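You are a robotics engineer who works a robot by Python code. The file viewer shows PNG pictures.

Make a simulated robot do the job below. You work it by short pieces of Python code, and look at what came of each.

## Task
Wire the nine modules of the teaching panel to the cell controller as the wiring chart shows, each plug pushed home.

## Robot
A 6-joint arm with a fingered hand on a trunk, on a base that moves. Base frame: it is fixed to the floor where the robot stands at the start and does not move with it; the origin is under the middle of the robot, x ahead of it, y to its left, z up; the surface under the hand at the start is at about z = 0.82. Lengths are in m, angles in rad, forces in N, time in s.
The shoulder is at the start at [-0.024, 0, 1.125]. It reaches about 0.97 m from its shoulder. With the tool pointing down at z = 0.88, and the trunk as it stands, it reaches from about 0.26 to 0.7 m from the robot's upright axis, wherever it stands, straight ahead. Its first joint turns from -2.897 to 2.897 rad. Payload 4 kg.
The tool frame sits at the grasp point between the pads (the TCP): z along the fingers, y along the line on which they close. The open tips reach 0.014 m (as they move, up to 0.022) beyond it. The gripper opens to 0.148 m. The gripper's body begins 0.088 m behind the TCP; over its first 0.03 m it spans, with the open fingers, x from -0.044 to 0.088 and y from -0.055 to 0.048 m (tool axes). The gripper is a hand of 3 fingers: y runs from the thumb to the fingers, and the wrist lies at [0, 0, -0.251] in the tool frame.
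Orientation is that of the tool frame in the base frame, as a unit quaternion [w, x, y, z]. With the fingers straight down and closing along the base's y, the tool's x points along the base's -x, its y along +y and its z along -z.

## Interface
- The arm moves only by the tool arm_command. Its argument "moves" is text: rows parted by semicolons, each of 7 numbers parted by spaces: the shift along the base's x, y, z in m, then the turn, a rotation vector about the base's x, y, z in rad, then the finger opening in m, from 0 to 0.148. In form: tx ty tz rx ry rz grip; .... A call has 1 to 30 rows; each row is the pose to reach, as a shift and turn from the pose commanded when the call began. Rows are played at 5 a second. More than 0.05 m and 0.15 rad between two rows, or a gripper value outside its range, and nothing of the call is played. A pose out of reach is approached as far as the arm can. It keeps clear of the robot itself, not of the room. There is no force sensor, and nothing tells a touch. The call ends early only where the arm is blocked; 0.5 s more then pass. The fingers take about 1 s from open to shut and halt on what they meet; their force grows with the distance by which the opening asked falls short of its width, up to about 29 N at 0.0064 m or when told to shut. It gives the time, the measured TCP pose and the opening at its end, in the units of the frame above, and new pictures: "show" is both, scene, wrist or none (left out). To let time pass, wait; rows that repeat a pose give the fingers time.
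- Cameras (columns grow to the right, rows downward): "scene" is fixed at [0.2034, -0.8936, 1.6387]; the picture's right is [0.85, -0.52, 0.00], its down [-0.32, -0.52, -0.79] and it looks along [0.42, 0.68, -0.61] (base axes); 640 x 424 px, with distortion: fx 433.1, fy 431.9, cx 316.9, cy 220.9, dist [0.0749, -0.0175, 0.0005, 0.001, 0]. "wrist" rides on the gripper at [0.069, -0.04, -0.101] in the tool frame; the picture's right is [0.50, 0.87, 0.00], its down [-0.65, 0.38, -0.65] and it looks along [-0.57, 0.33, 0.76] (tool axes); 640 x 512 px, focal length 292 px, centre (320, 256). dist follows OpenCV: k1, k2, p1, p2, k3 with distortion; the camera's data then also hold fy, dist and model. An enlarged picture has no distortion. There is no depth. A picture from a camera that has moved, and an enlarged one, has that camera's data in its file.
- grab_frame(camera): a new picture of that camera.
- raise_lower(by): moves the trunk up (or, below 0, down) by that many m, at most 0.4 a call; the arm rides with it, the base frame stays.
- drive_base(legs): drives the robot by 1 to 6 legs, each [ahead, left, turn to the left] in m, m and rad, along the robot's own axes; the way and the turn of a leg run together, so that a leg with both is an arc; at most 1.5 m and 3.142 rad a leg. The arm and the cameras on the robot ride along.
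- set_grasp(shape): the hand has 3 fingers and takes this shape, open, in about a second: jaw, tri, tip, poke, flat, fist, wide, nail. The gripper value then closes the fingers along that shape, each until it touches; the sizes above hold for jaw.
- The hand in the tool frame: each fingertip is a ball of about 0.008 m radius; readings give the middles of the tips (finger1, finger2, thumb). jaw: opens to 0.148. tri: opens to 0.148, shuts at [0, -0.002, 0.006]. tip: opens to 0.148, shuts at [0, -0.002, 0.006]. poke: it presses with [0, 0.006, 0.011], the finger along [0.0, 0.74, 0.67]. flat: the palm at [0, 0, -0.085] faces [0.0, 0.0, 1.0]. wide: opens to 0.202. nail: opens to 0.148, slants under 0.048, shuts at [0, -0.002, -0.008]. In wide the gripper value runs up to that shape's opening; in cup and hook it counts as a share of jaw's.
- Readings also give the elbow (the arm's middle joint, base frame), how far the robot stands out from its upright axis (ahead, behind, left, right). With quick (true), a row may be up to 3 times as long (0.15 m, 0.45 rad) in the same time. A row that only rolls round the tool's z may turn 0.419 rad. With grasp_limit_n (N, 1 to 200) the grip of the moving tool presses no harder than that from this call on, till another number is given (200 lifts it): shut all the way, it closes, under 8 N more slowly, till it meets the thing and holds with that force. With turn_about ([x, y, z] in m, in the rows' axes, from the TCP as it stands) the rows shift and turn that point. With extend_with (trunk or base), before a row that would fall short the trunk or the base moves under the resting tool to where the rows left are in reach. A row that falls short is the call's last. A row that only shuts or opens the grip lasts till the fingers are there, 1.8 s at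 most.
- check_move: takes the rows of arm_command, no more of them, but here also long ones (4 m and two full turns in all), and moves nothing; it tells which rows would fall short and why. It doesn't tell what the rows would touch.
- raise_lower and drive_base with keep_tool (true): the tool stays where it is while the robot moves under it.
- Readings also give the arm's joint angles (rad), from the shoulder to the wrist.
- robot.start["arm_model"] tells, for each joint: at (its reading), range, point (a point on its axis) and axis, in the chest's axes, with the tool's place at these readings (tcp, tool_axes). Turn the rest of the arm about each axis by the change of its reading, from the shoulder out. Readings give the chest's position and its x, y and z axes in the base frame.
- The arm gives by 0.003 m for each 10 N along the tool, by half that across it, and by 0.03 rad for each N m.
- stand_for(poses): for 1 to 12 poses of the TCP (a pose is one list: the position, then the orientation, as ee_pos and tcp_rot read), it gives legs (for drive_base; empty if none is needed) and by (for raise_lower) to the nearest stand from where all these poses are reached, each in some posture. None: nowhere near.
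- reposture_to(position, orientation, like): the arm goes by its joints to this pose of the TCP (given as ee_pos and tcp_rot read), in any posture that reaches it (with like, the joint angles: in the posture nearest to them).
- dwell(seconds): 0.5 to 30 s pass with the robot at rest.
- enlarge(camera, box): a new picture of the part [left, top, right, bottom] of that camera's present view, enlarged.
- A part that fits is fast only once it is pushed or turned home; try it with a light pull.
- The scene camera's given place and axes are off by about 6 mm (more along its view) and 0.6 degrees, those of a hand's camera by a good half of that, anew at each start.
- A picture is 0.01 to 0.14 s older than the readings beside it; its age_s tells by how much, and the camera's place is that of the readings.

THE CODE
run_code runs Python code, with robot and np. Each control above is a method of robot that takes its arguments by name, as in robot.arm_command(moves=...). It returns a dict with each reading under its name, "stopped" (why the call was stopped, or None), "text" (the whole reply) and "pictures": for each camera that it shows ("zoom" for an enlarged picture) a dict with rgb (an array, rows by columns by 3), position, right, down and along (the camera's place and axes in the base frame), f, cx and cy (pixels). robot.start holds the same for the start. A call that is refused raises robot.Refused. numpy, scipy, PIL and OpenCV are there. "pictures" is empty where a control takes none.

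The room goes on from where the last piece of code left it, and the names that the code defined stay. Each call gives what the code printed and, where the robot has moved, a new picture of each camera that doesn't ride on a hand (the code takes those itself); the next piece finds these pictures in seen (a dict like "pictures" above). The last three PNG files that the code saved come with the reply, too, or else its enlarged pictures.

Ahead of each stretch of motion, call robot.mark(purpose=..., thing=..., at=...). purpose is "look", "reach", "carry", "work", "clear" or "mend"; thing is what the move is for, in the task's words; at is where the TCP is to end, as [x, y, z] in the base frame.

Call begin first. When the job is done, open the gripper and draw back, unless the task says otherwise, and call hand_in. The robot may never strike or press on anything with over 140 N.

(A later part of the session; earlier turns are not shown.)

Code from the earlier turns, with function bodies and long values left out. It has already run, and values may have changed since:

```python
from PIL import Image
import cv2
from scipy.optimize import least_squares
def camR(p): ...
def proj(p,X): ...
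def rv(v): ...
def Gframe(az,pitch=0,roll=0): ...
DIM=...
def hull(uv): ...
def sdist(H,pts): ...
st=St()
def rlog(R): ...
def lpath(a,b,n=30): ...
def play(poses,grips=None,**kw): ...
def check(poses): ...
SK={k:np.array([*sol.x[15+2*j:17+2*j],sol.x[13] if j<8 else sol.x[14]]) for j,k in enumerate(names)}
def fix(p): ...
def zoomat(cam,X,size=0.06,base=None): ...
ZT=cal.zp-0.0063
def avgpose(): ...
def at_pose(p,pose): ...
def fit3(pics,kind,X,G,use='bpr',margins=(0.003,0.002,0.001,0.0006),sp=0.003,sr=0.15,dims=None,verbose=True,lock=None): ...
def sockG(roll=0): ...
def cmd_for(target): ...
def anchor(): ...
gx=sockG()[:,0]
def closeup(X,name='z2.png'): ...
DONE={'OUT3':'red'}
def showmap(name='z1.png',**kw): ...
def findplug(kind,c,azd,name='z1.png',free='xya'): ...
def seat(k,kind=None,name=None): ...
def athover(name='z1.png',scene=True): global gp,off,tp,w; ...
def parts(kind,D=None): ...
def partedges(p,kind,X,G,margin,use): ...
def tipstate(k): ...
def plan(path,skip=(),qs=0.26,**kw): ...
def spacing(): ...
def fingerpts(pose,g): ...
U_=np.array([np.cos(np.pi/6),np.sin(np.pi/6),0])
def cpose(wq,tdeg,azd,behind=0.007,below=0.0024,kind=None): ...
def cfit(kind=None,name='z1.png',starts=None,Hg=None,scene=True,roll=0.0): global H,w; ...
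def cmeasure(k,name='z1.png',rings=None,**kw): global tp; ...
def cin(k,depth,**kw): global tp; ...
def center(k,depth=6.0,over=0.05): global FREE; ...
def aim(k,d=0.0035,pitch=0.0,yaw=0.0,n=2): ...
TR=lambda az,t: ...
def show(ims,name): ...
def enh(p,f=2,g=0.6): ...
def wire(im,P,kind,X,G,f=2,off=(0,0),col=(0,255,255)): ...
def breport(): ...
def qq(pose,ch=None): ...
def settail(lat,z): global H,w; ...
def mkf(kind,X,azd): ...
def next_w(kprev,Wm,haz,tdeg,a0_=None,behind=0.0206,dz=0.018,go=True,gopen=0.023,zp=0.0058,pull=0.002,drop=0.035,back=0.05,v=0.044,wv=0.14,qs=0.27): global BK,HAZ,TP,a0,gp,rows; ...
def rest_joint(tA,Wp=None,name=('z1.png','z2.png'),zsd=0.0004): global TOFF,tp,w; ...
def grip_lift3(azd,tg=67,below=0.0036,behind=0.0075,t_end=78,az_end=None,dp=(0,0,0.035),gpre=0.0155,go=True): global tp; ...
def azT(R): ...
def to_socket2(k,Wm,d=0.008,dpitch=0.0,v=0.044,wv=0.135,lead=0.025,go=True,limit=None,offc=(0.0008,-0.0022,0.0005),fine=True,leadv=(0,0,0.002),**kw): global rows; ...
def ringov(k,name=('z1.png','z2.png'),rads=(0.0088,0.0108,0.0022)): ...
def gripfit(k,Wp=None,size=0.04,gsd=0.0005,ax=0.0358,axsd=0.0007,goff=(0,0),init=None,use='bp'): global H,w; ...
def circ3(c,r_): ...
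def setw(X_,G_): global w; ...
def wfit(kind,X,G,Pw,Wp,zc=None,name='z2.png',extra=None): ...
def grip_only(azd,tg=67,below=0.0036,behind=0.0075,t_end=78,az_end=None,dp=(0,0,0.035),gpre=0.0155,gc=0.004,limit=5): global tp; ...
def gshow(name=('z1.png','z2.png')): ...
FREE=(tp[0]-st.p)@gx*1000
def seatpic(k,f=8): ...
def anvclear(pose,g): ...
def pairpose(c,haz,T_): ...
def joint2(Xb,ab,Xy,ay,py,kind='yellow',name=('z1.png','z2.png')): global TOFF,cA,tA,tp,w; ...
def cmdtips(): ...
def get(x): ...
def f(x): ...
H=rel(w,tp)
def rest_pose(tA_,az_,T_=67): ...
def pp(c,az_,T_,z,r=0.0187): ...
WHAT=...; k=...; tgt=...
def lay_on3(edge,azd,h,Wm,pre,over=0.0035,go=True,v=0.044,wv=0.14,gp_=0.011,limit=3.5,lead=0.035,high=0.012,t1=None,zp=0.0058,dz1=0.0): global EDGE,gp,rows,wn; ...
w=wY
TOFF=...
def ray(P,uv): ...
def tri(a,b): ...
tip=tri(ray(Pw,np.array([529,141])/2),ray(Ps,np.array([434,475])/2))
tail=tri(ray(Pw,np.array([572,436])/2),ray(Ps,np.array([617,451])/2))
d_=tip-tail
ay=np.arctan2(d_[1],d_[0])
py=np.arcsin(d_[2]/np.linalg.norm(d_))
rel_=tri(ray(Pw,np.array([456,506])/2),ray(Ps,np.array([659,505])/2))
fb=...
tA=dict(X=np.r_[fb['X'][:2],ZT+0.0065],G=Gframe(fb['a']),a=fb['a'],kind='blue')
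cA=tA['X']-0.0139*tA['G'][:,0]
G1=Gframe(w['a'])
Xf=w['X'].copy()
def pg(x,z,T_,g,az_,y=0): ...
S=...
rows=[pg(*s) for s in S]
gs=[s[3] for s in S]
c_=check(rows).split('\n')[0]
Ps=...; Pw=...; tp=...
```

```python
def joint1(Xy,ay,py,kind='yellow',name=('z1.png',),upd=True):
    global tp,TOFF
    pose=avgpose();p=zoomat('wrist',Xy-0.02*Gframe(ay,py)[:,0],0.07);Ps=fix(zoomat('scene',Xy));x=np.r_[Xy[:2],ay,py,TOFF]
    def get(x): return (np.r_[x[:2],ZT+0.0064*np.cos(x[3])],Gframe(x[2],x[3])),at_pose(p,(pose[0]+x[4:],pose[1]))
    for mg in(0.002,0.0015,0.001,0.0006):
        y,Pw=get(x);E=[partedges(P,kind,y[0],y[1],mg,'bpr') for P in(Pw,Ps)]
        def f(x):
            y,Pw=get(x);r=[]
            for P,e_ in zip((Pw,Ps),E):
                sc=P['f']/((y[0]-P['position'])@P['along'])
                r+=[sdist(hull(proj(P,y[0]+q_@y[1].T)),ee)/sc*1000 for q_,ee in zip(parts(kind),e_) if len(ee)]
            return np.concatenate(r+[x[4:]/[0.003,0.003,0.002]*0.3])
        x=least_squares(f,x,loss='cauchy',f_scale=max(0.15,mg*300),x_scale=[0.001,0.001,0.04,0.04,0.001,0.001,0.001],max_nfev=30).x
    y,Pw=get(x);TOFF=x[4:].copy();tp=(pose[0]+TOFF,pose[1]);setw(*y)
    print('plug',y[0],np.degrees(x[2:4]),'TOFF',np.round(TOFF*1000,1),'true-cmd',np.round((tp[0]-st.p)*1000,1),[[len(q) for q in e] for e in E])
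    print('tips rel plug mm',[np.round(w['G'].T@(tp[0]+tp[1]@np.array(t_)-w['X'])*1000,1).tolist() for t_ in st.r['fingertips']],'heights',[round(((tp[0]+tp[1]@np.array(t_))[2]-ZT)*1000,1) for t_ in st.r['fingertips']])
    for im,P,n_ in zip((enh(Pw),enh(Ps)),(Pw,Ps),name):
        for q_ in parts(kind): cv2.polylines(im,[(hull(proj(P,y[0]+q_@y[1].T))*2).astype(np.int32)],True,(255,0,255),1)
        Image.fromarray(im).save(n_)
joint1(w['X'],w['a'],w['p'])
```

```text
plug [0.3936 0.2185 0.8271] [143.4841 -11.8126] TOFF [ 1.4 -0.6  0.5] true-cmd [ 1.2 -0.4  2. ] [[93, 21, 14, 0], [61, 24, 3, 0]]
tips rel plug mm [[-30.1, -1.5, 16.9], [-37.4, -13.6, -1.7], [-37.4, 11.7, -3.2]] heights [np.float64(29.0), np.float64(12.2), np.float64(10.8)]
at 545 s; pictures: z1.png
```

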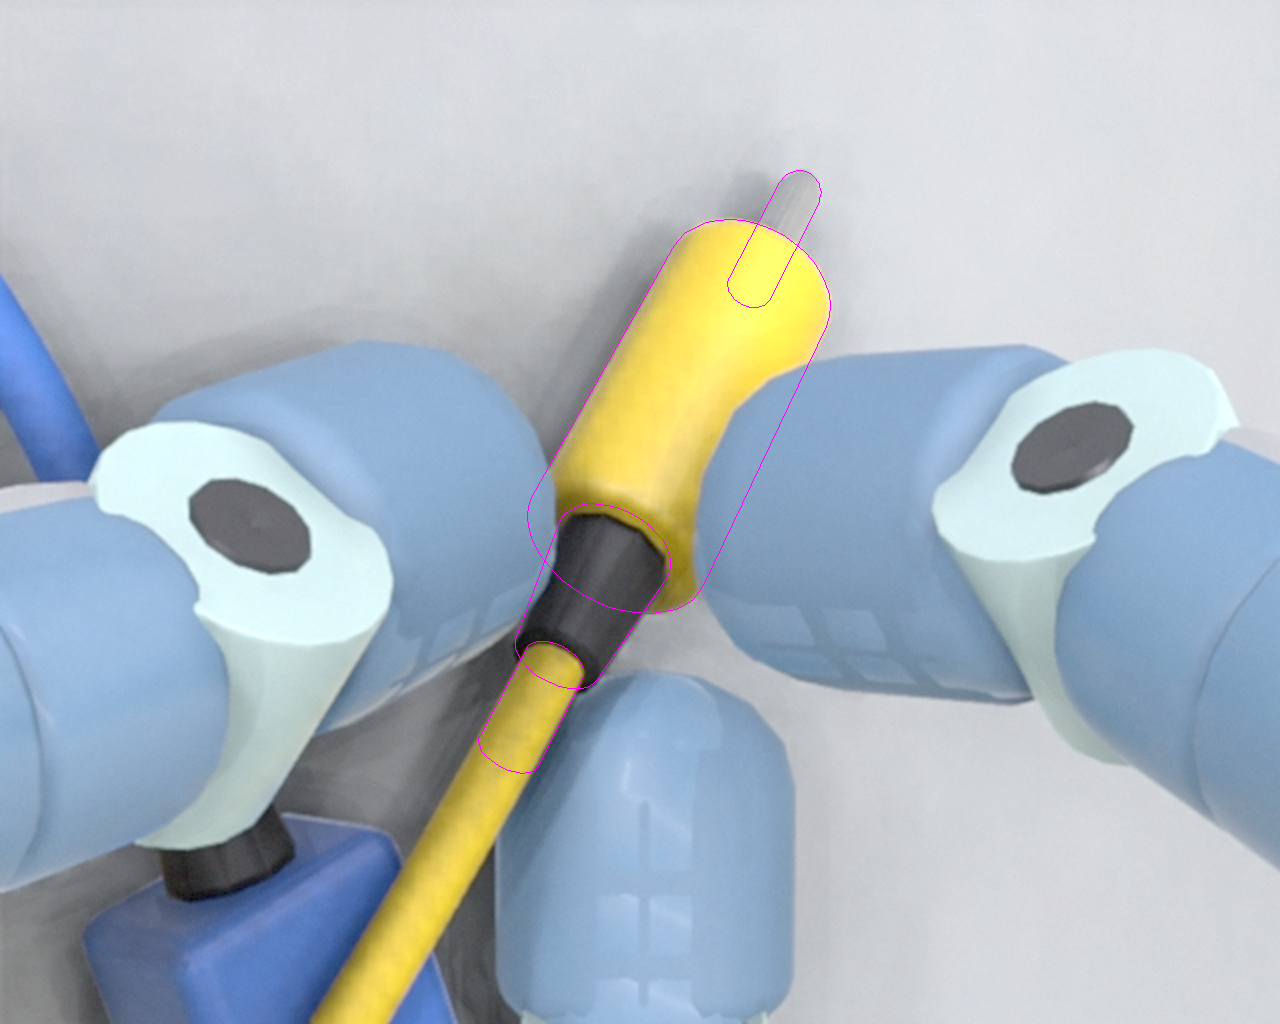

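```python
anchor();u_=np.array([0,0,1.]);G1=Gframe(w['a']);cl=np.array([0,0,0.005])
R0=st.R@rv([0,0,np.radians(6)]);p0=st.p+st.R@cl-R0@cl-0.0029*u_+0.001*G1[:,1]+0.0008*G1[:,0];e_=(p0,R0)
print([np.round((F[[0,4],2]-ZT+(tp[0]-st.p)[2])*1000,1).tolist() for F in fingerpts(e_,0.012)])
U=[]
for s_,z_ in((0.08,0.007),(0.3,0.022),(0.53,0.038),(0.77,0.052),(1,0.062)):
    R_=TR(np.radians(144-26*s_),np.radians(55+20*s_))@rv([0,0,np.radians(6)*(1-s_)]);U.append((p0+R0@cl-R_@cl+z_*u_+s_*s_*np.array([0.012,0.0,0]),R_))
print([round(np.linalg.norm(rlog(b[1]@a[1].T)),3) for a,b in zip([e_]+U,U)])
c_=check([e_]+U).split('\n')[0];print(c_)
if 'every row' in c_:
    robot.mark(purpose='reach',thing=WHAT+': grip its strain relief',at=[float(x) for x in p0])
    r=play([e_]*5,[st.g,0.014,0.004,0.004,0.004],grasp_limit_n=5);print(r['fingertips'],'spacing %.1f'%spacing())
    robot.mark(purpose='carry',thing=WHAT,at=[float(x) for x in SK[k]-0.045*gx])
    r=play(U);print(r['fingertips'],'spacing %.1f'%spacing());pose=avgpose();tp=(pose[0]+TOFF,pose[1])
    c=tp[0]+tp[1]@np.array([0,0,0.025]);closeup(c)
```

```text
[[25.0, 47.5], [6.6, 6.9], [8.7, 11.6]]
[np.float64(0.038), np.float64(0.118), np.float64(0.125), np.float64(0.132), np.float64(0.128)]
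every row is in reach
t 546.0 stopped: None pos [0.4214 0.1982 0.8372] err mm [-0.4  0.3  1.5] deg [-0.19 -0.04  0.18] gap 0.0135 q [1, 55, 0, 88, -151, -80, 83]
[[0.0087, 0.0053, 0.0043], [-0.0076, 0.0053, 0.0036], [-0.0004, -0.0123, 0.0045]] spacing 19.0
t 547.5 stopped: None pos [0.4326 0.1975 0.8969] err mm [-0.1  1.5  0.8] deg [-0.17  0.14  0.13] gap 0.0134 q [11, 55, 0, 94, -130, -91, 77]
[[0.0084, 0.0052, 0.0027], [-0.0076, 0.0053, 0.0036], [-0.0002, -0.0134, 0.0044]] spacing 20.1
at 547 s; pictures: scene, z2.png
```

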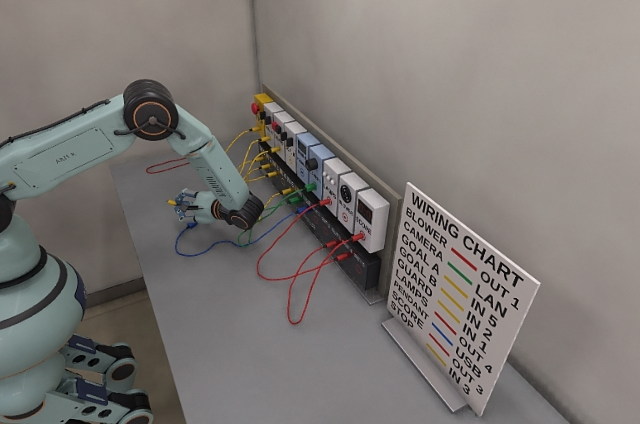

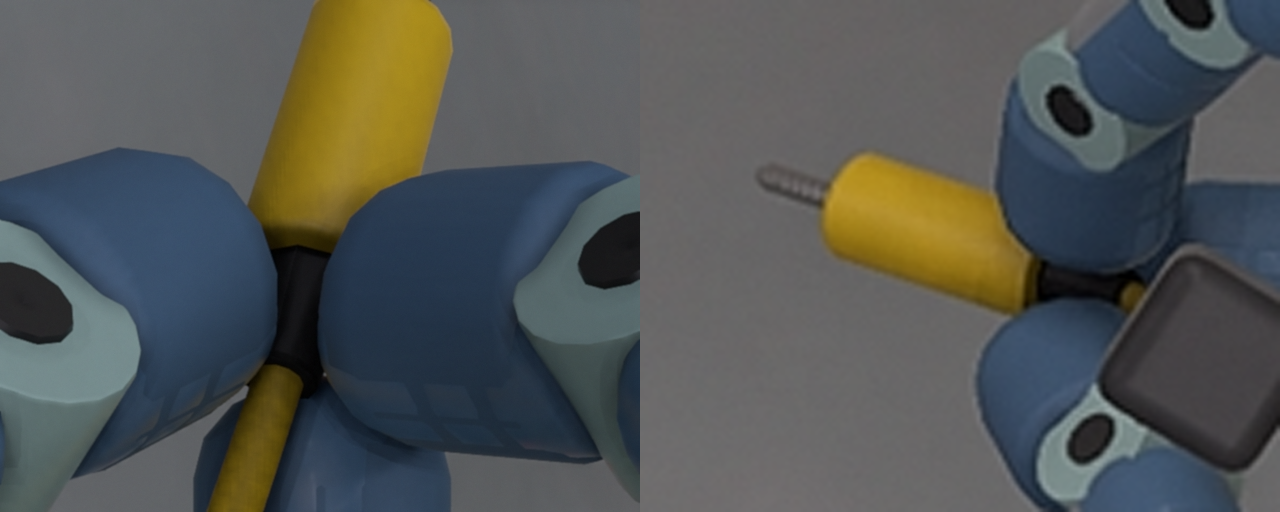

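```python
s_=cfit(starts=[(15,0),(22,0),(22,8),(10,5)]);print(H[0]*1000)
```

```text
scores [85, 83, 83, 81] in hand: pitch up 16.7 yaw 7.1 world az 124.9 pitch 1.7 [[99, 16, 0, 0], [61, 23, 0, 0]] sd [0.45 0.29 0.35]
tips rel plug mm [[-33.8, -3.6, 9.6], [-37.9, -11.2, -4.0], [-35.6, 8.6, -6.9]]
[12.5299 -1.1248 37.2358]
at 547 s; pictures: z1.png
```

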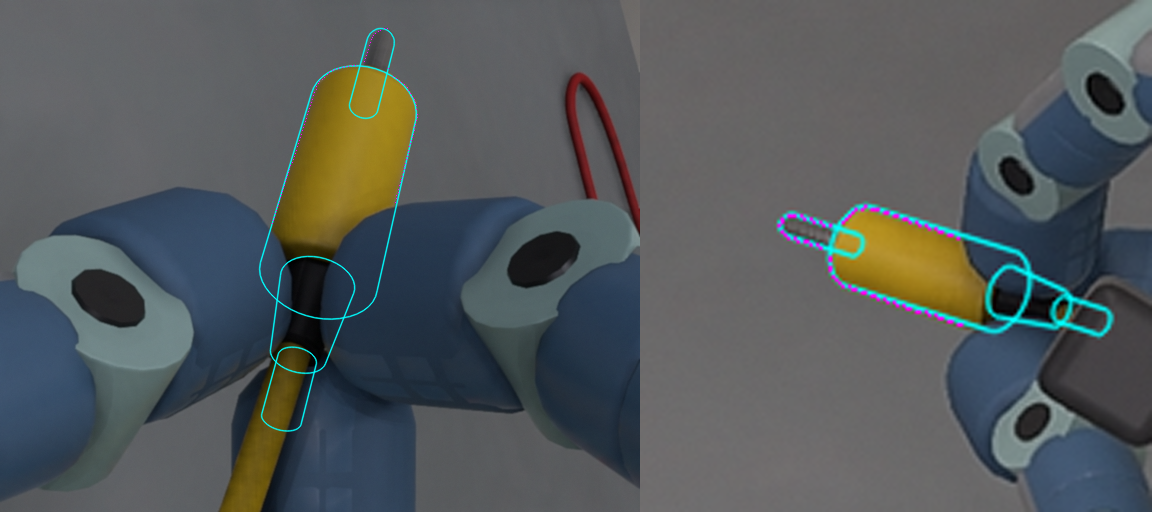

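```python
Wm=[[0.462,0.185,0.935,84,75],[0.52,0.155,0.98,44,76],[0.60,0.118,1.005,8,77]]
e=to_socket2(k,Wm,d=0.0095,dpitch=4,offc=(0.001,-0.0002,0.0008))
```

```text
q start [11, 55, 0, 94, -130, -91, 77] end [-8, 34, 0, 122, 22, -62, 54] min|q6| 62 limit margin 6 ikerr 0.0000
clear {'panel': (0.039, 'tips', 1.0), 'knobs': (0.045, 'knuckle', 1.0), 'plugs': (0.047, 'knuckle', 1.0), 'table': (0.056, 'palm', 0.0)}
19 rows
every row is in reach pin to face [347. 335. 323. 309. 294. 278. 261. 243. 224. 204. 183. 161. 139. 117.  94.  75.  55.  23.  11.] end az,T [-10.8  77.1]
t 551.7 stopped: None pos [0.6808 0.0959 1.0014] err mm [ 0.5  0.4 -0.6] deg [0.13 0.17 0.09] gap 0.008 q [-8, 34, 0, 122, 21, -62, 54]
[[0.0052, 0.0041, 0.0041], [-0.008, 0.0046, 0.0044], [0.0003, -0.0111, 0.0045]] spacing 17.8
true [0.6815 0.0955 1.0033] true-cmd mm [1.2  0.02 1.27] [0.14 0.14 0.02] 3
scores [133, 131, 130, 130, 130, -429] in hand: pitch up 18.1 yaw 4.8 world az -6.5 pitch 5.1 [[99, 18, 0, 0], [76, 33, 0, 0]] sd [0.13 0.07 0.06]
tips rel plug mm [[-37.7, -1.3, 8.8], [-41.5, -8.3, -1.7], [-40.2, 9.3, -2.9]]
TIP rel socket mm [-4.82 -4.5  -1.03] front gap 18.46 roll,pitch(down+),yaw [ 2.1 -5.2 -2.2] [-50.3  -2.7  -5.1]
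at 552 s; pictures: scene, z1.png, z2.png
```

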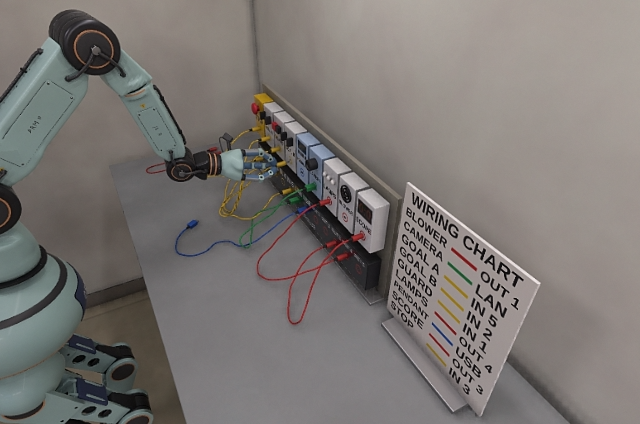

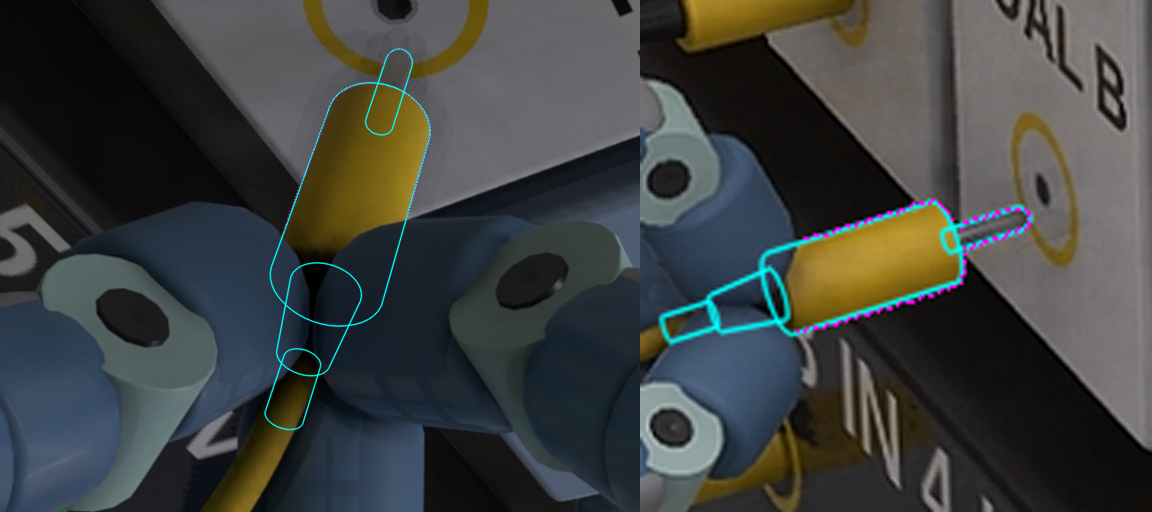

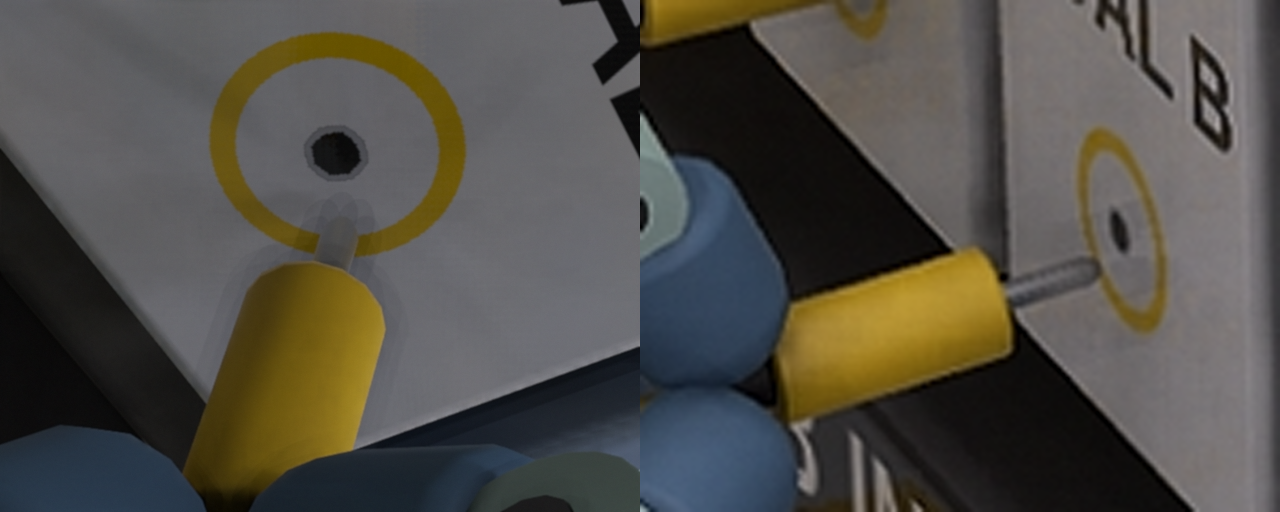

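```python
robot.mark(purpose='work',thing=WHAT+': line up with '+k,at=[float(x) for x in st.p+0.002*gx])
aim(k,0.0034,pitch=1.5,yaw=-0.5);e=cmeasure(k,starts=[(18,5)]);closeup(SK[k]-0.012*gx)
```

```text
t 553.0 stopped: None pos [0.6823 0.0977 1.0075] err mm [ 0.4 -0.4  0.8] deg [-0.11  0.12  0.13] gap 0.008 q [-8, 31, 0, 122, 20, -56, 53]
[[0.0072, 0.0038, 0.003], [-0.008, 0.0046, 0.0044], [0.0003, -0.0111, 0.0045]]
true [0.6827 0.0977 1.0075] true-cmd mm [ 0.8  -0.42  0.74] [-0.14  0.08  0.13] 3
scores [110, 109] in hand: pitch up 18.5 yaw 5.1 world az -4.4 pitch 2.0 [[98, 15, 0, 0], [73, 30, 0, 0]] sd [0.16 0.07 0.06]
tips rel plug mm [[-38.4, 0.4, 10.9], [-41.8, -8.0, -1.4], [-40.5, 9.7, -2.5]]
TIP rel socket mm [-3.43 -0.45 -0.36] front gap 17.12 roll,pitch(down+),yaw [ 1.8 -2.  -0.1] [-49.1  -0.3  -2. ]
at 553 s; pictures: scene, z1.png, z2.png
```

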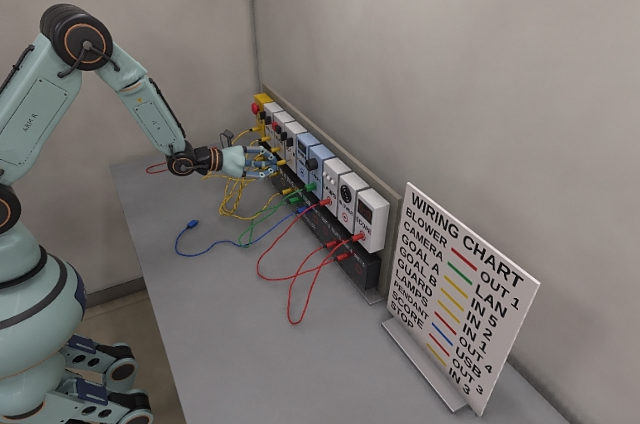

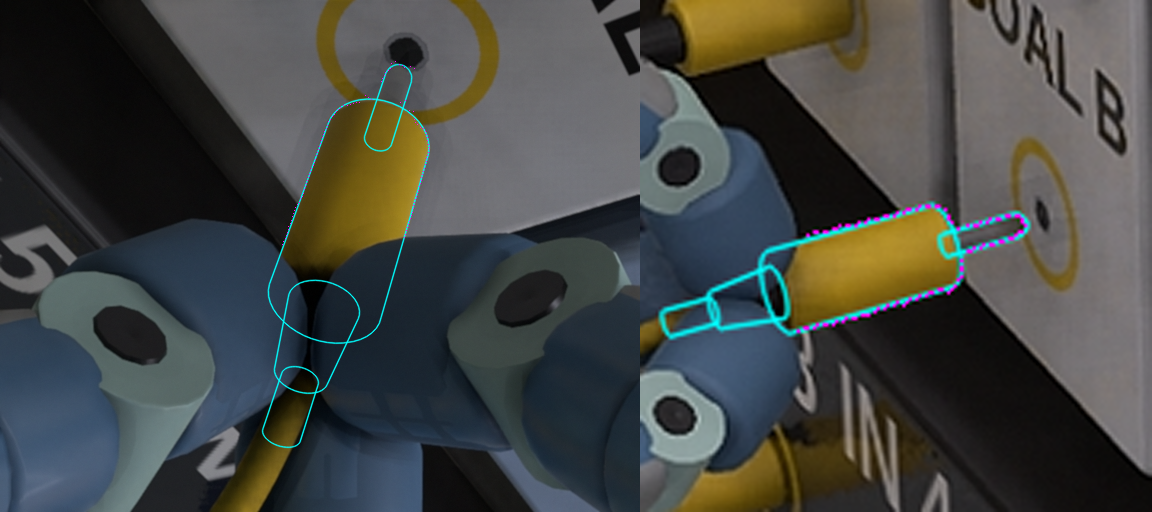

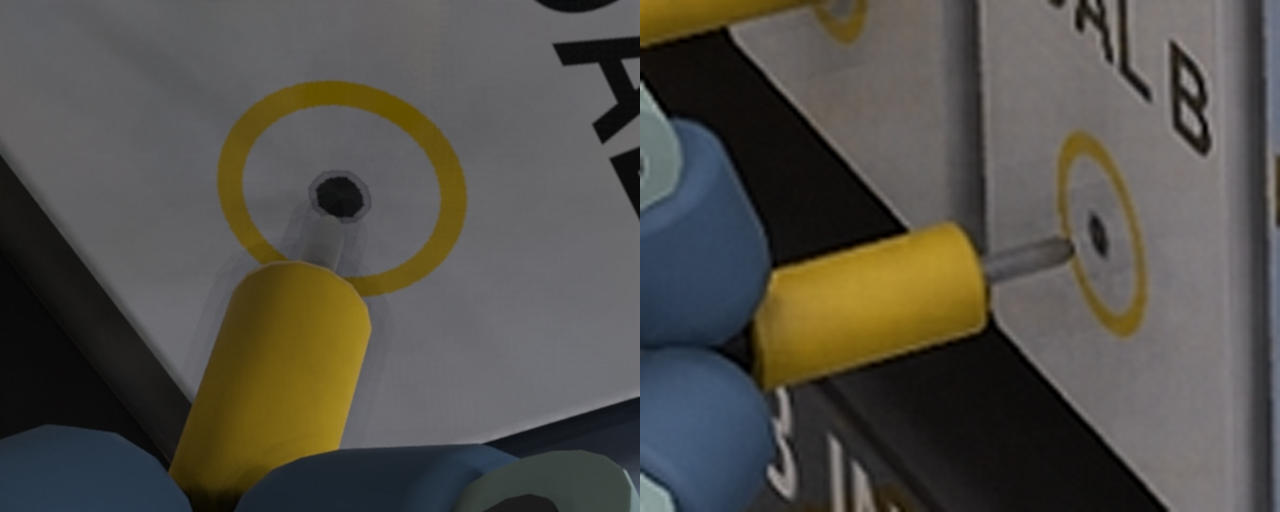

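```python
center(k,7)
```

```text
t 554.3 stopped: None pos [0.6891 0.0985 1.0079] err mm [-3.2  0.7  0.3] deg [-0.02  0.13  0.19] gap 0.008 q [-7, 32, 0, 120, 20, -54, 52]
[[0.0049, 0.004, 0.0041], [-0.008, 0.0046, 0.0044], [0.0003, -0.0111, 0.0045]]
true [0.6913 0.0981 1.0082] true-cmd mm [-1.01  0.33  0.6 ] [-0.24  0.11  0.1 ] 4
true [0.6913 0.0981 1.0082] true-cmd mm [-1.    0.31  0.6 ] [-0.23  0.11  0.1 ] 4
yellow front [0.7344 0.0942 1.0055] az -3.9 pitch 2.9 roll -0.0 res 0.06 [[90, 0, 0, 0], [72, 0, 0, 0]] sd mm [0.16 0.13 0.11] deg [0.  0.6 0.6] {}
tips rel plug mm [[-37.2, -0.6, 9.4], [-41.2, -7.3, -0.9], [-39.7, 10.4, -1.6]]
TIP rel socket mm [4.39 0.31 0.54] front gap 9.29 roll,pitch(down+),yaw [ 0.  -2.9  0.3]
lag 1.8 (array([4.3913, 0.3102, 0.5358]), array([-41.248 ,   0.0681,  -1.8068]))
at 554 s; pictures: scene, z1.png, z2.png
```

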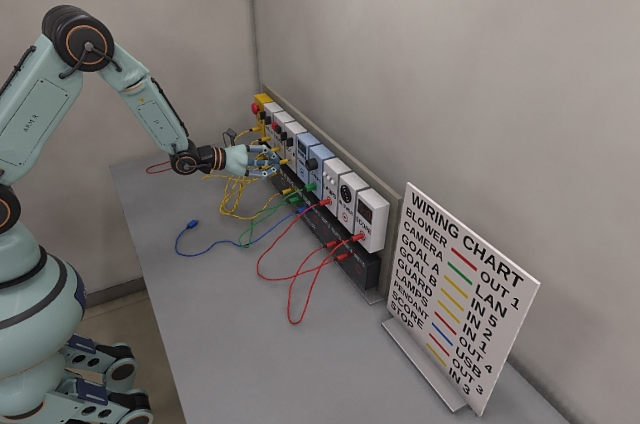

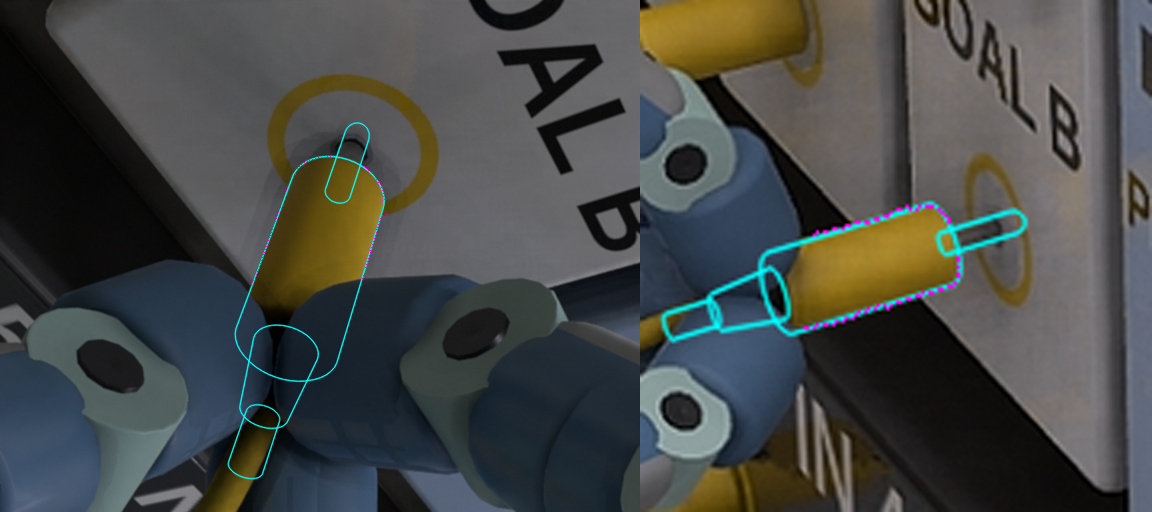

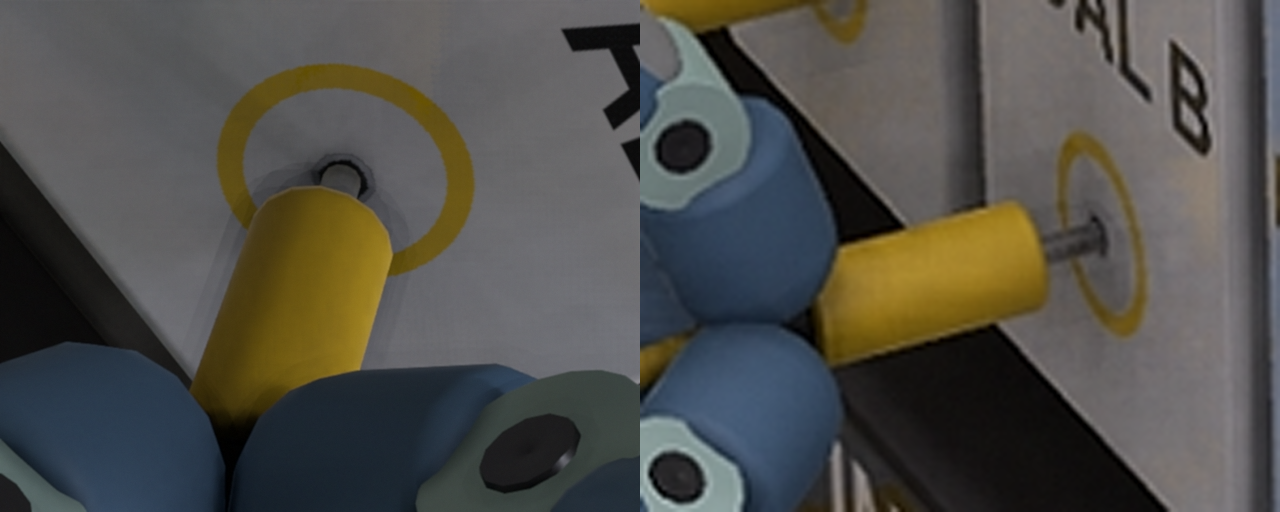

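```python
def chome2(k,tot,dT,daz,s=(0,0),side=0.0,limit=8,fs=(0.2,0.48,0.76,1.0)):
    kind=tgt['kind'];G=sockG();cl=np.array([0,0,0.004]);c0=st.p+st.R@cl;R0=st.R.copy();out=[]
    for f_ in fs:
        q=min(1,f_*1.5);R_=rv([0,0,np.radians(daz)*q])@rv(-G[:,1]*np.radians(dT)*q)@R0
        out.append((c0+G@np.array([tot*f_,s[0]*min(1,f_*1.6)+side*max(0,min(1,f_*1.6-0.6)),s[1]*min(1,f_*1.5)])*0.001-R_@cl,R_))
    print(np.round(azT(out[-1][1]),1));r=play(out,grasp_limit_n=limit);print(r['fingertips'])
    cin(k,DIM[kind]['pl']*1000-1);closeup(SK[k]-0.01*gx);print('lag %.1f'%(FREE-(tp[0]-st.p)@sockG()[:,0]*1000),tipstate(k))
st.g=0;chome2(k,17.5,10,2.5,s=(0,0.8),side=-0.5)
```

```text
[-6.5 83.5]
t 555.5 stopped: None pos [0.7024 0.0954 1.0073] err mm [-7.2 -0.4 -0.4] deg [-0.22  0.4   0.13] gap 0.0092 q [-6, 38, 0, 119, 13, -68, 57]
[[0.0049, 0.0029, 0.0027], [-0.0073, 0.0057, 0.0044], [-0.0003, -0.01, 0.0047]]
true [0.7027 0.096  1.0086] true-cmd mm [-6.87  0.18  0.9 ] [-0.28  0.51  0.13] 6
true [0.7027 0.096  1.0086] true-cmd mm [-6.87  0.18  0.9 ] [-0.28  0.51  0.13] 6
yellow front [0.7436 0.0932 1.0058] az -4.1 pitch 0.6 roll -0.0 res 0.08 [[63, 0, 0, 0], [66, 0, 0, 0]] sd mm [0.14 0.16 0.11] deg [0.  1.  1.6] {}
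tips rel plug mm [[-37.6, -0.5, 8.5], [-37.4, -8.9, -0.9], [-36.7, 8.3, -2.5]]
TIP rel socket mm [13.69 -0.    0.27] front gap 0.01 roll,pitch(down+),yaw [ 0.  -0.6  0.1]
lag 7.7 (array([13.6897, -0.0036,  0.2719]), array([-32.0079,  -0.1087,  -0.1901]))
at 556 s; pictures: scene, z1.png, z2.png
```

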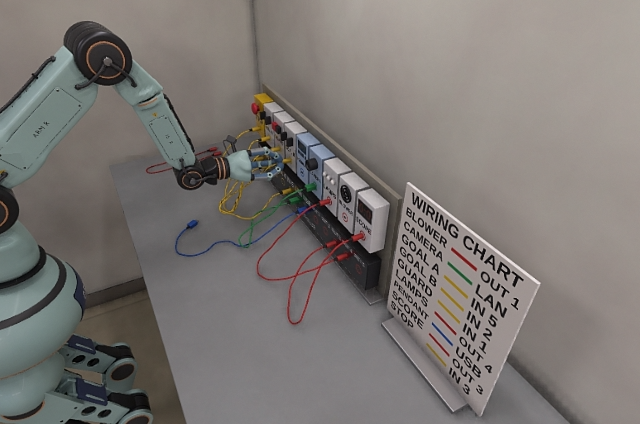

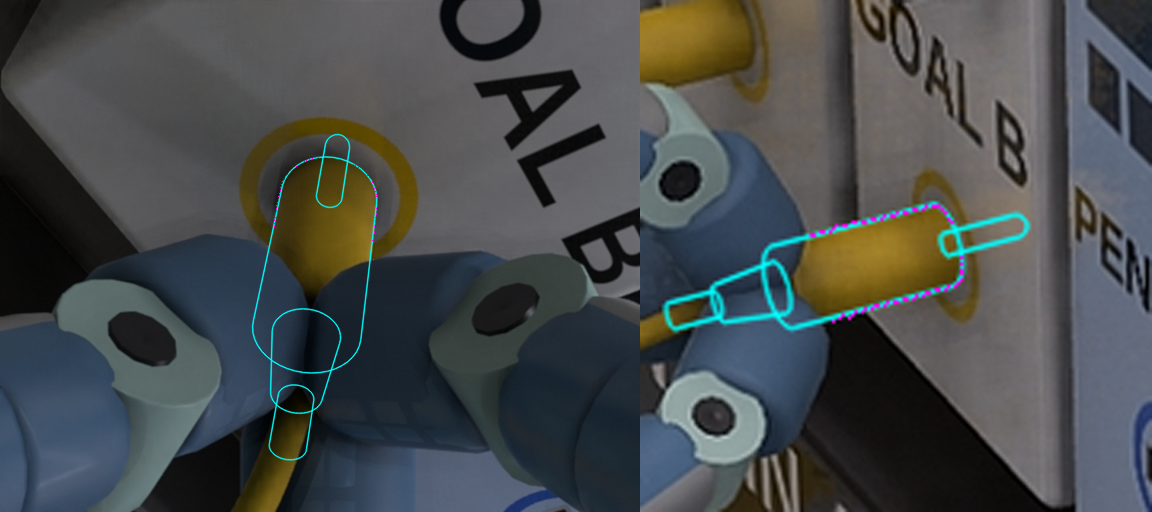

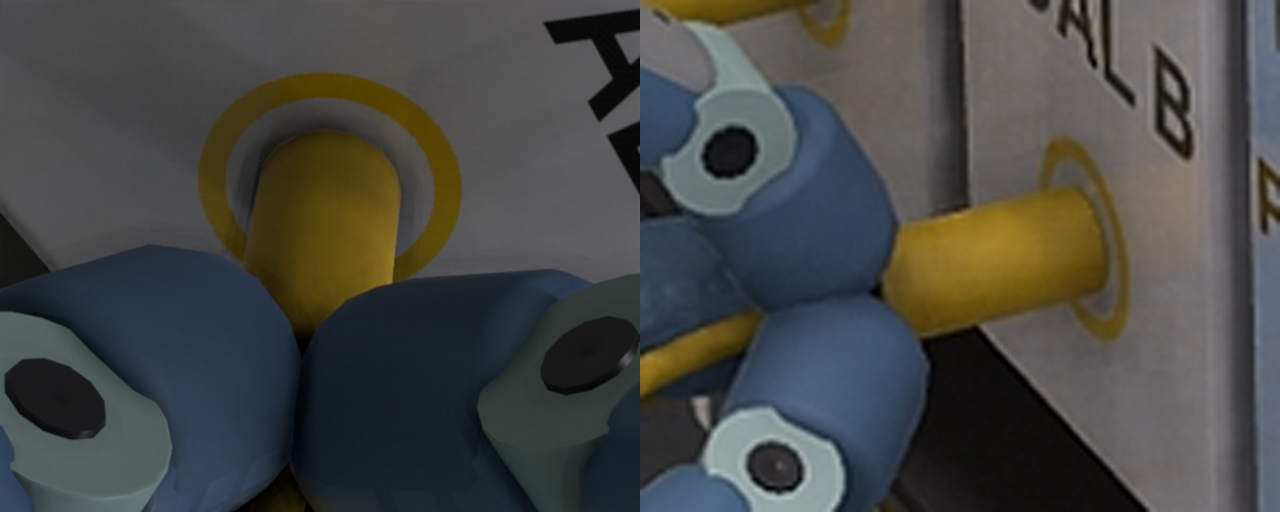

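```python
DONE['GOALB']='yellow';showmap('z1.png')
R3a=findplug('red',[0.679,0.55],0,name='z2.png');R3b=findplug('red',[0.679,0.592],0,name='z3.png')
tA=findplug('blue',[0.46,0.187],25,name='z3.png');cA=tA['X']-0.0139*tA['G'][:,0];print(cA)
```

```text
red front [0.6915 0.551  0.8273] az 1.8 pitch -0.0 roll 0.0 res 0.04 [[66, 0, 16, 0]] sd mm [0.16 0.15 0.01] deg [0.  0.  0.4] {}
red front [0.6905 0.5931 0.8273] az 2.2 pitch 0.0 roll 0.0 res 0.04 [[66, 0, 16, 0]] sd mm [0.16 0.16 0.01] deg [0.  0.  0.5] {}
blue front [0.4624 0.1879 0.8274] az 27.6 pitch -0.0 roll -0.0 res 0.18 [[87, 0, 15, 0]] sd mm [0.13 0.15 0.01] deg [0.  0.  0.4] {}
[0.4501 0.1814 0.8274]
at 556 s; pictures: z1.png, z2.png, z3.png
```

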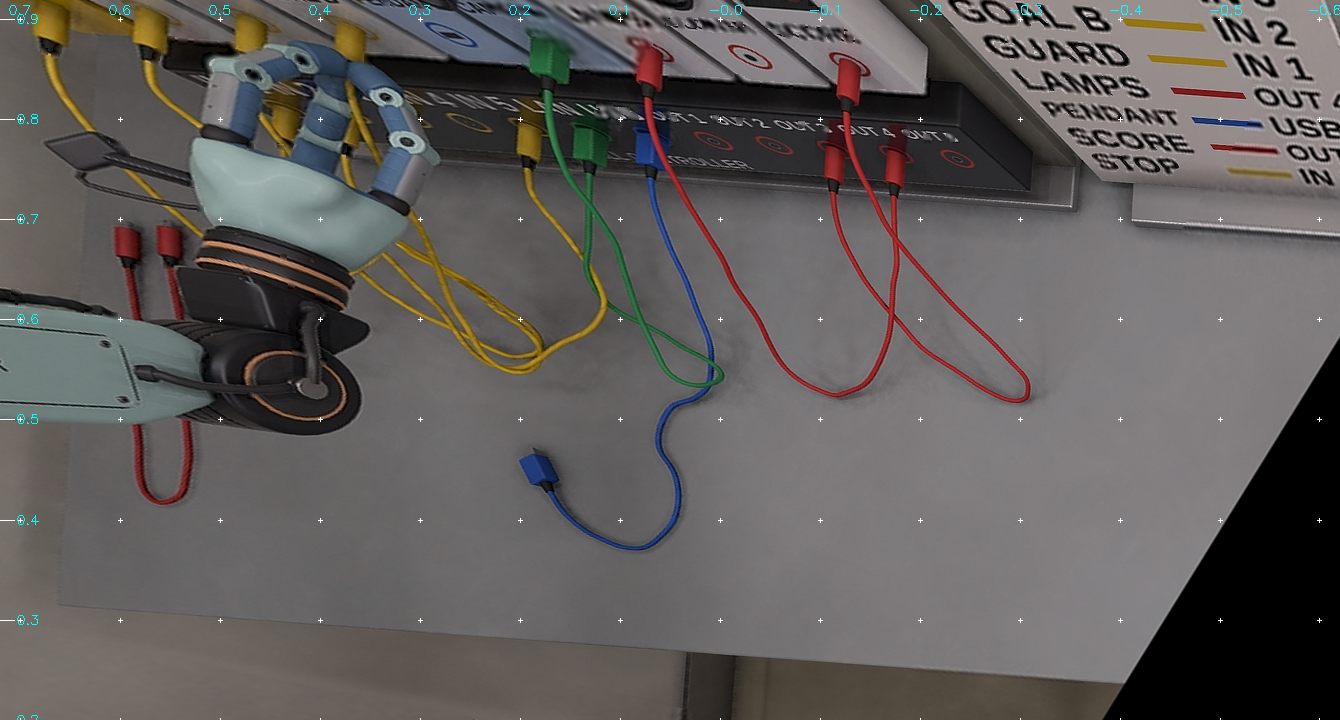

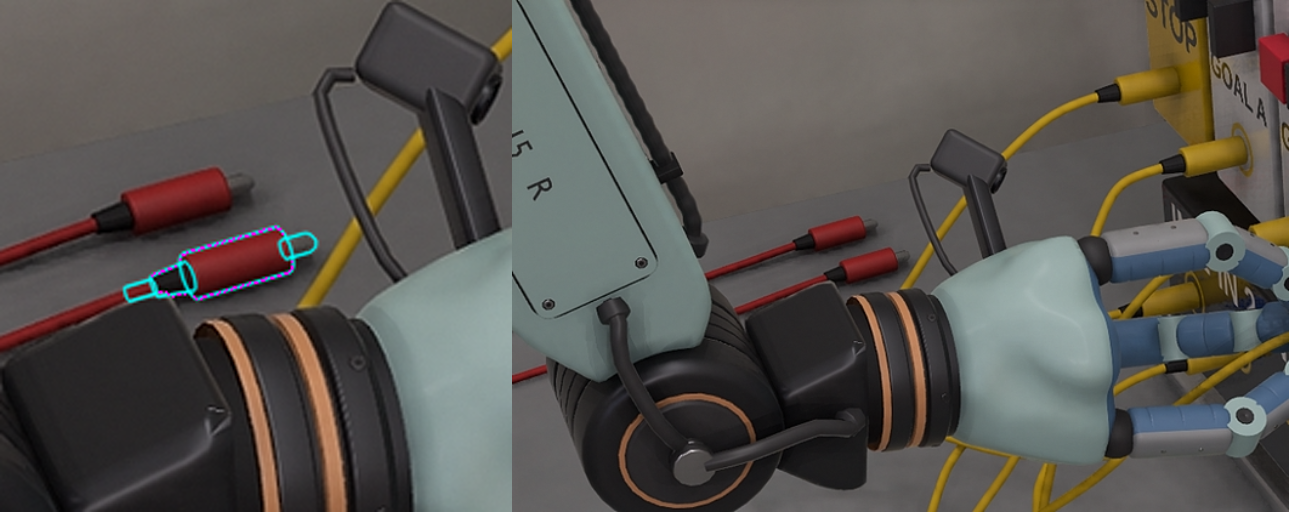

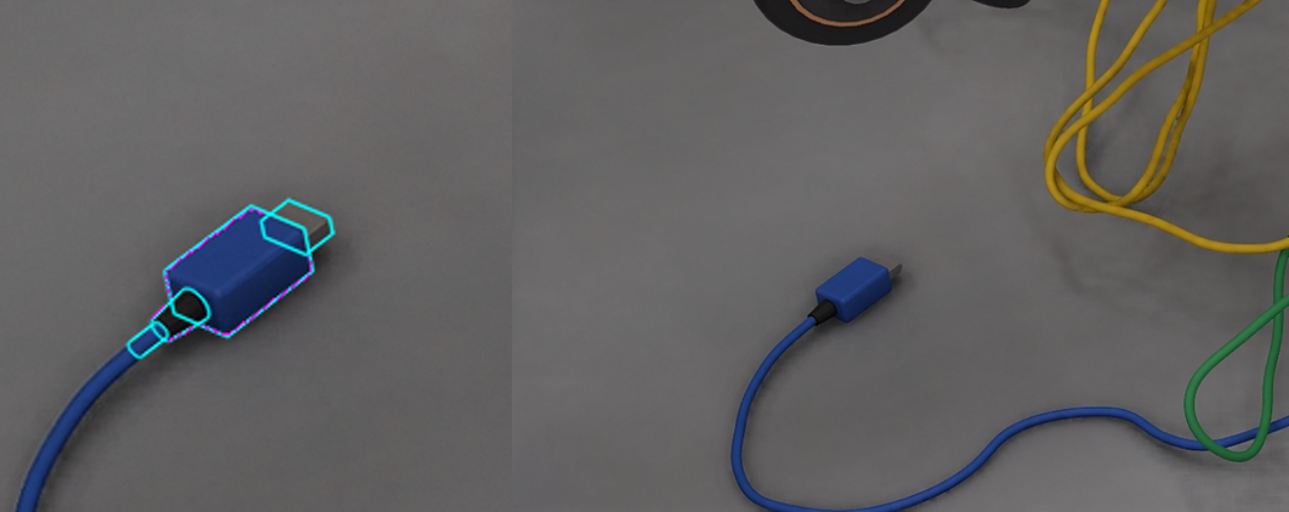

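```python
Ps=fix(zoomat('scene',cA));o=proj(Ps,cA).astype(int)-[80,64];big=lambda:cv2.resize(enh(Ps,1)[o[1]:o[1]+128,o[0]:o[0]+160],None,fx=5,fy=5,interpolation=cv2.INTER_CUBIC)
ims=[big()]
for roll,zc in((0,0.0065),(90,0.00825)):
    G_=Gframe(tA['a'],0,np.radians(roll));X_=np.r_[tA['X'][:2]-(0.002 if roll else 0)*np.array([0.2,1]),ZT+zc]
    B=parts('blue');x=np.zeros(3)
    for mg in(0.003,0.002,0.001):
        get=lambda x:(X_+[x[0],x[1],0],rv([0,0,x[2]])@G_);E=partedges(Ps,'blue',*get(x),mg,'br')
        f=lambda x:np.concatenate([sdist(hull(proj(Ps,get(x)[0]+q_@get(x)[1].T)),ee) for q_,ee in zip(B,E) if len(ee)])
        s=least_squares(f,x,x_scale=[0.001,0.001,0.03],loss='soft_l1');x=s.x
    print(roll,get(x)[0],np.degrees(tA['a']+x[2]),'res px',np.sqrt(np.mean(s.fun**2)));ims.append(wire(big(),Ps,'blue',*get(x),5,o))
    if roll: side_=get(x)
show(ims[:1],'z1.png');show(ims[1:],'z2.png')
```

```text
0 [0.4622 0.1875 0.8274] 27.345298612269495 res px 0.4889092699665522
90 [0.4607 0.1844 0.8291] 26.646290516100155 res px 0.85051646900651
at 556 s; pictures: z1.png, z2.png
```

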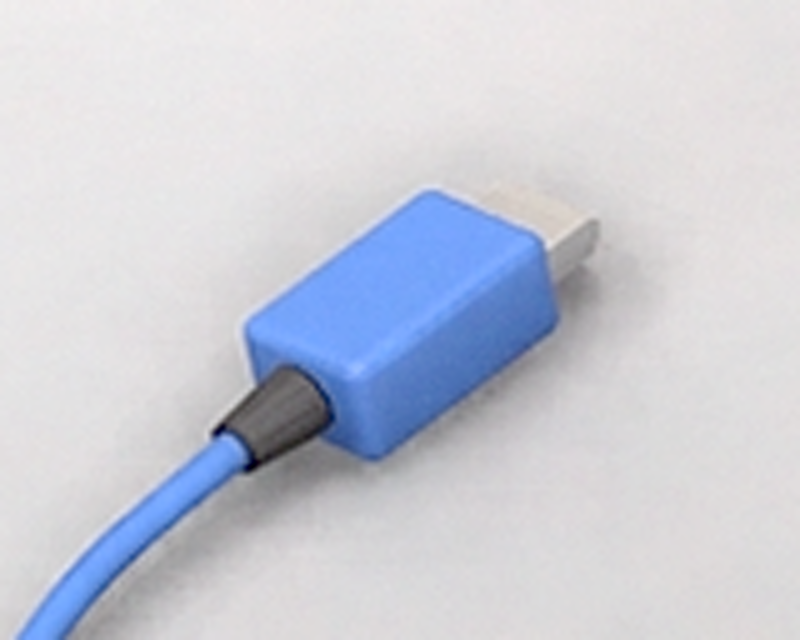

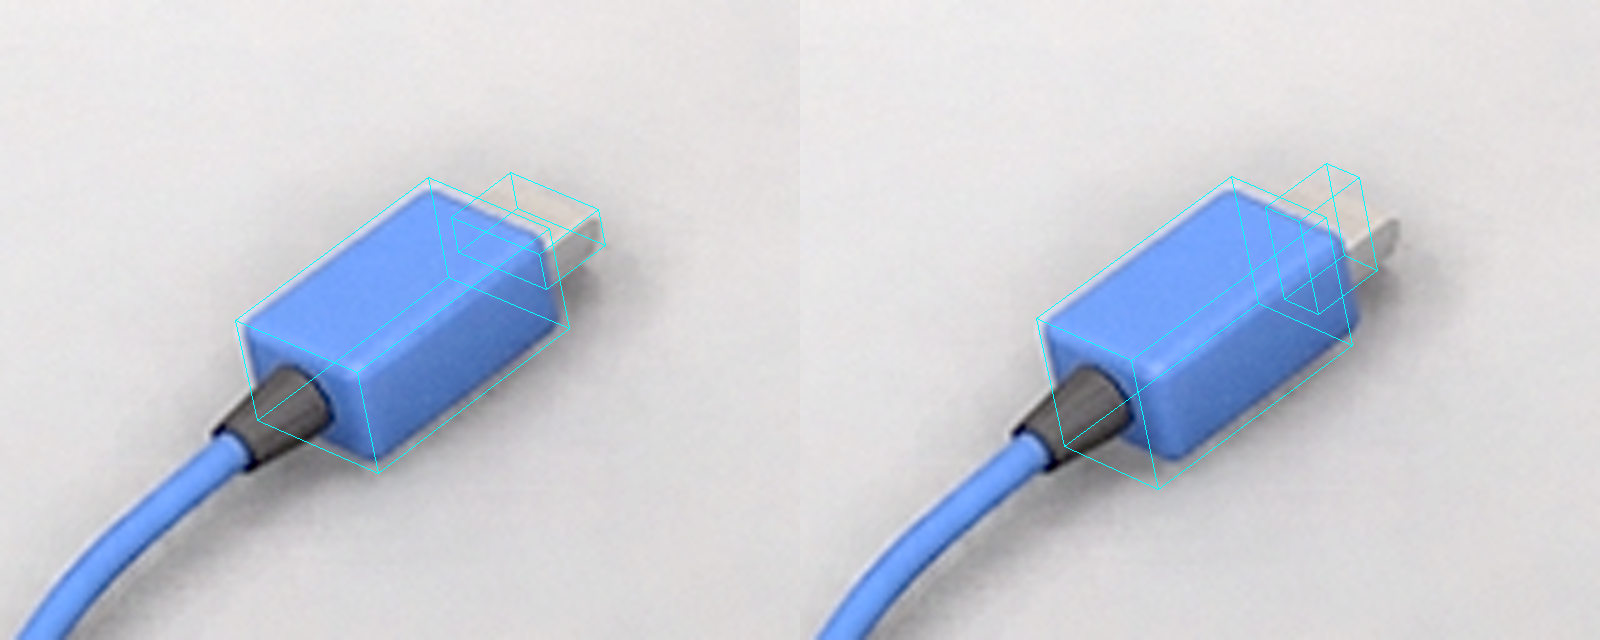

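```python
tgt=R3a;k='OUT1';WHAT='red plug for OUT 1'
Wm=[[0.615,0.18,1.025,-3,74],[0.60,0.34,1.02,2,62],[0.635,0.49,0.955,6,48]]
if next_w('GOALB',Wm,6,42,behind=0.0198,drop=0.035,gopen=0.023):
    athover('z1.png');seat('GOALB',name='z2.png')
```

```text
q start [-6, 38, 0, 119, 13, -69, 57] end [-43, 63, 0, 61, 114, -31, -32] min|q6| 30 limit margin 14 ikerr 0.0000
clear {'panel': (0.02, 'tips', 0.0), 'knobs': (0.029, 'knuckle', 0.0), 'plugs': (0.035, 'knuckle', 0.0)}
16 rows
every row is in reach
t 556.4 stopped: None pos [0.6991 0.0965 1.0082] err mm [-0.4 -0.9  0.5] deg [-0.05  0.16  0.18] gap 0.0073 q [-6, 38, 0, 120, 13, -69, 57]
t 560.8 stopped: None pos [0.674 0.552 0.853] err mm [-0.1  1.4  0.2] deg [ 0.05  0.07 -0.04] gap 0.0232 q [-43, 63, 0, 61, 114, -31, -31]
red front [0.6887 0.551  0.8273] az 1.4 pitch 0.0 roll -0.0 res 0.03 [[98, 0, 23, 0]] sd mm [0.13 0.07 0.01] deg [0.  0.  0.2] {}
red front [0.6915 0.5507 0.8273] az 2.2 pitch -0.0 roll -0.0 res 0.09 [[11, 0, 8, 0]] sd mm [0.25 0.42 0.01] deg [0. 0. 1.] {}
red front [0.6911 0.551  0.8273] az 1.4 pitch -0.0 roll -0.0 res 0.03 [[98, 0, 23, 0]] sd mm [0.1  0.07 0.01] deg [0.  0.  0.2] {}
true-cmd [2.1 0.5 0.7]
tips rel plug mm [[3.7, 2.0, 34.6], [-17.6, -15.8, 15.1], [-19.4, 17.0, 14.7]]
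GOALB front gap mm 0.07 [91, 0, 6, 0]
at 561 s; pictures: scene, z1.png, z2.png
```

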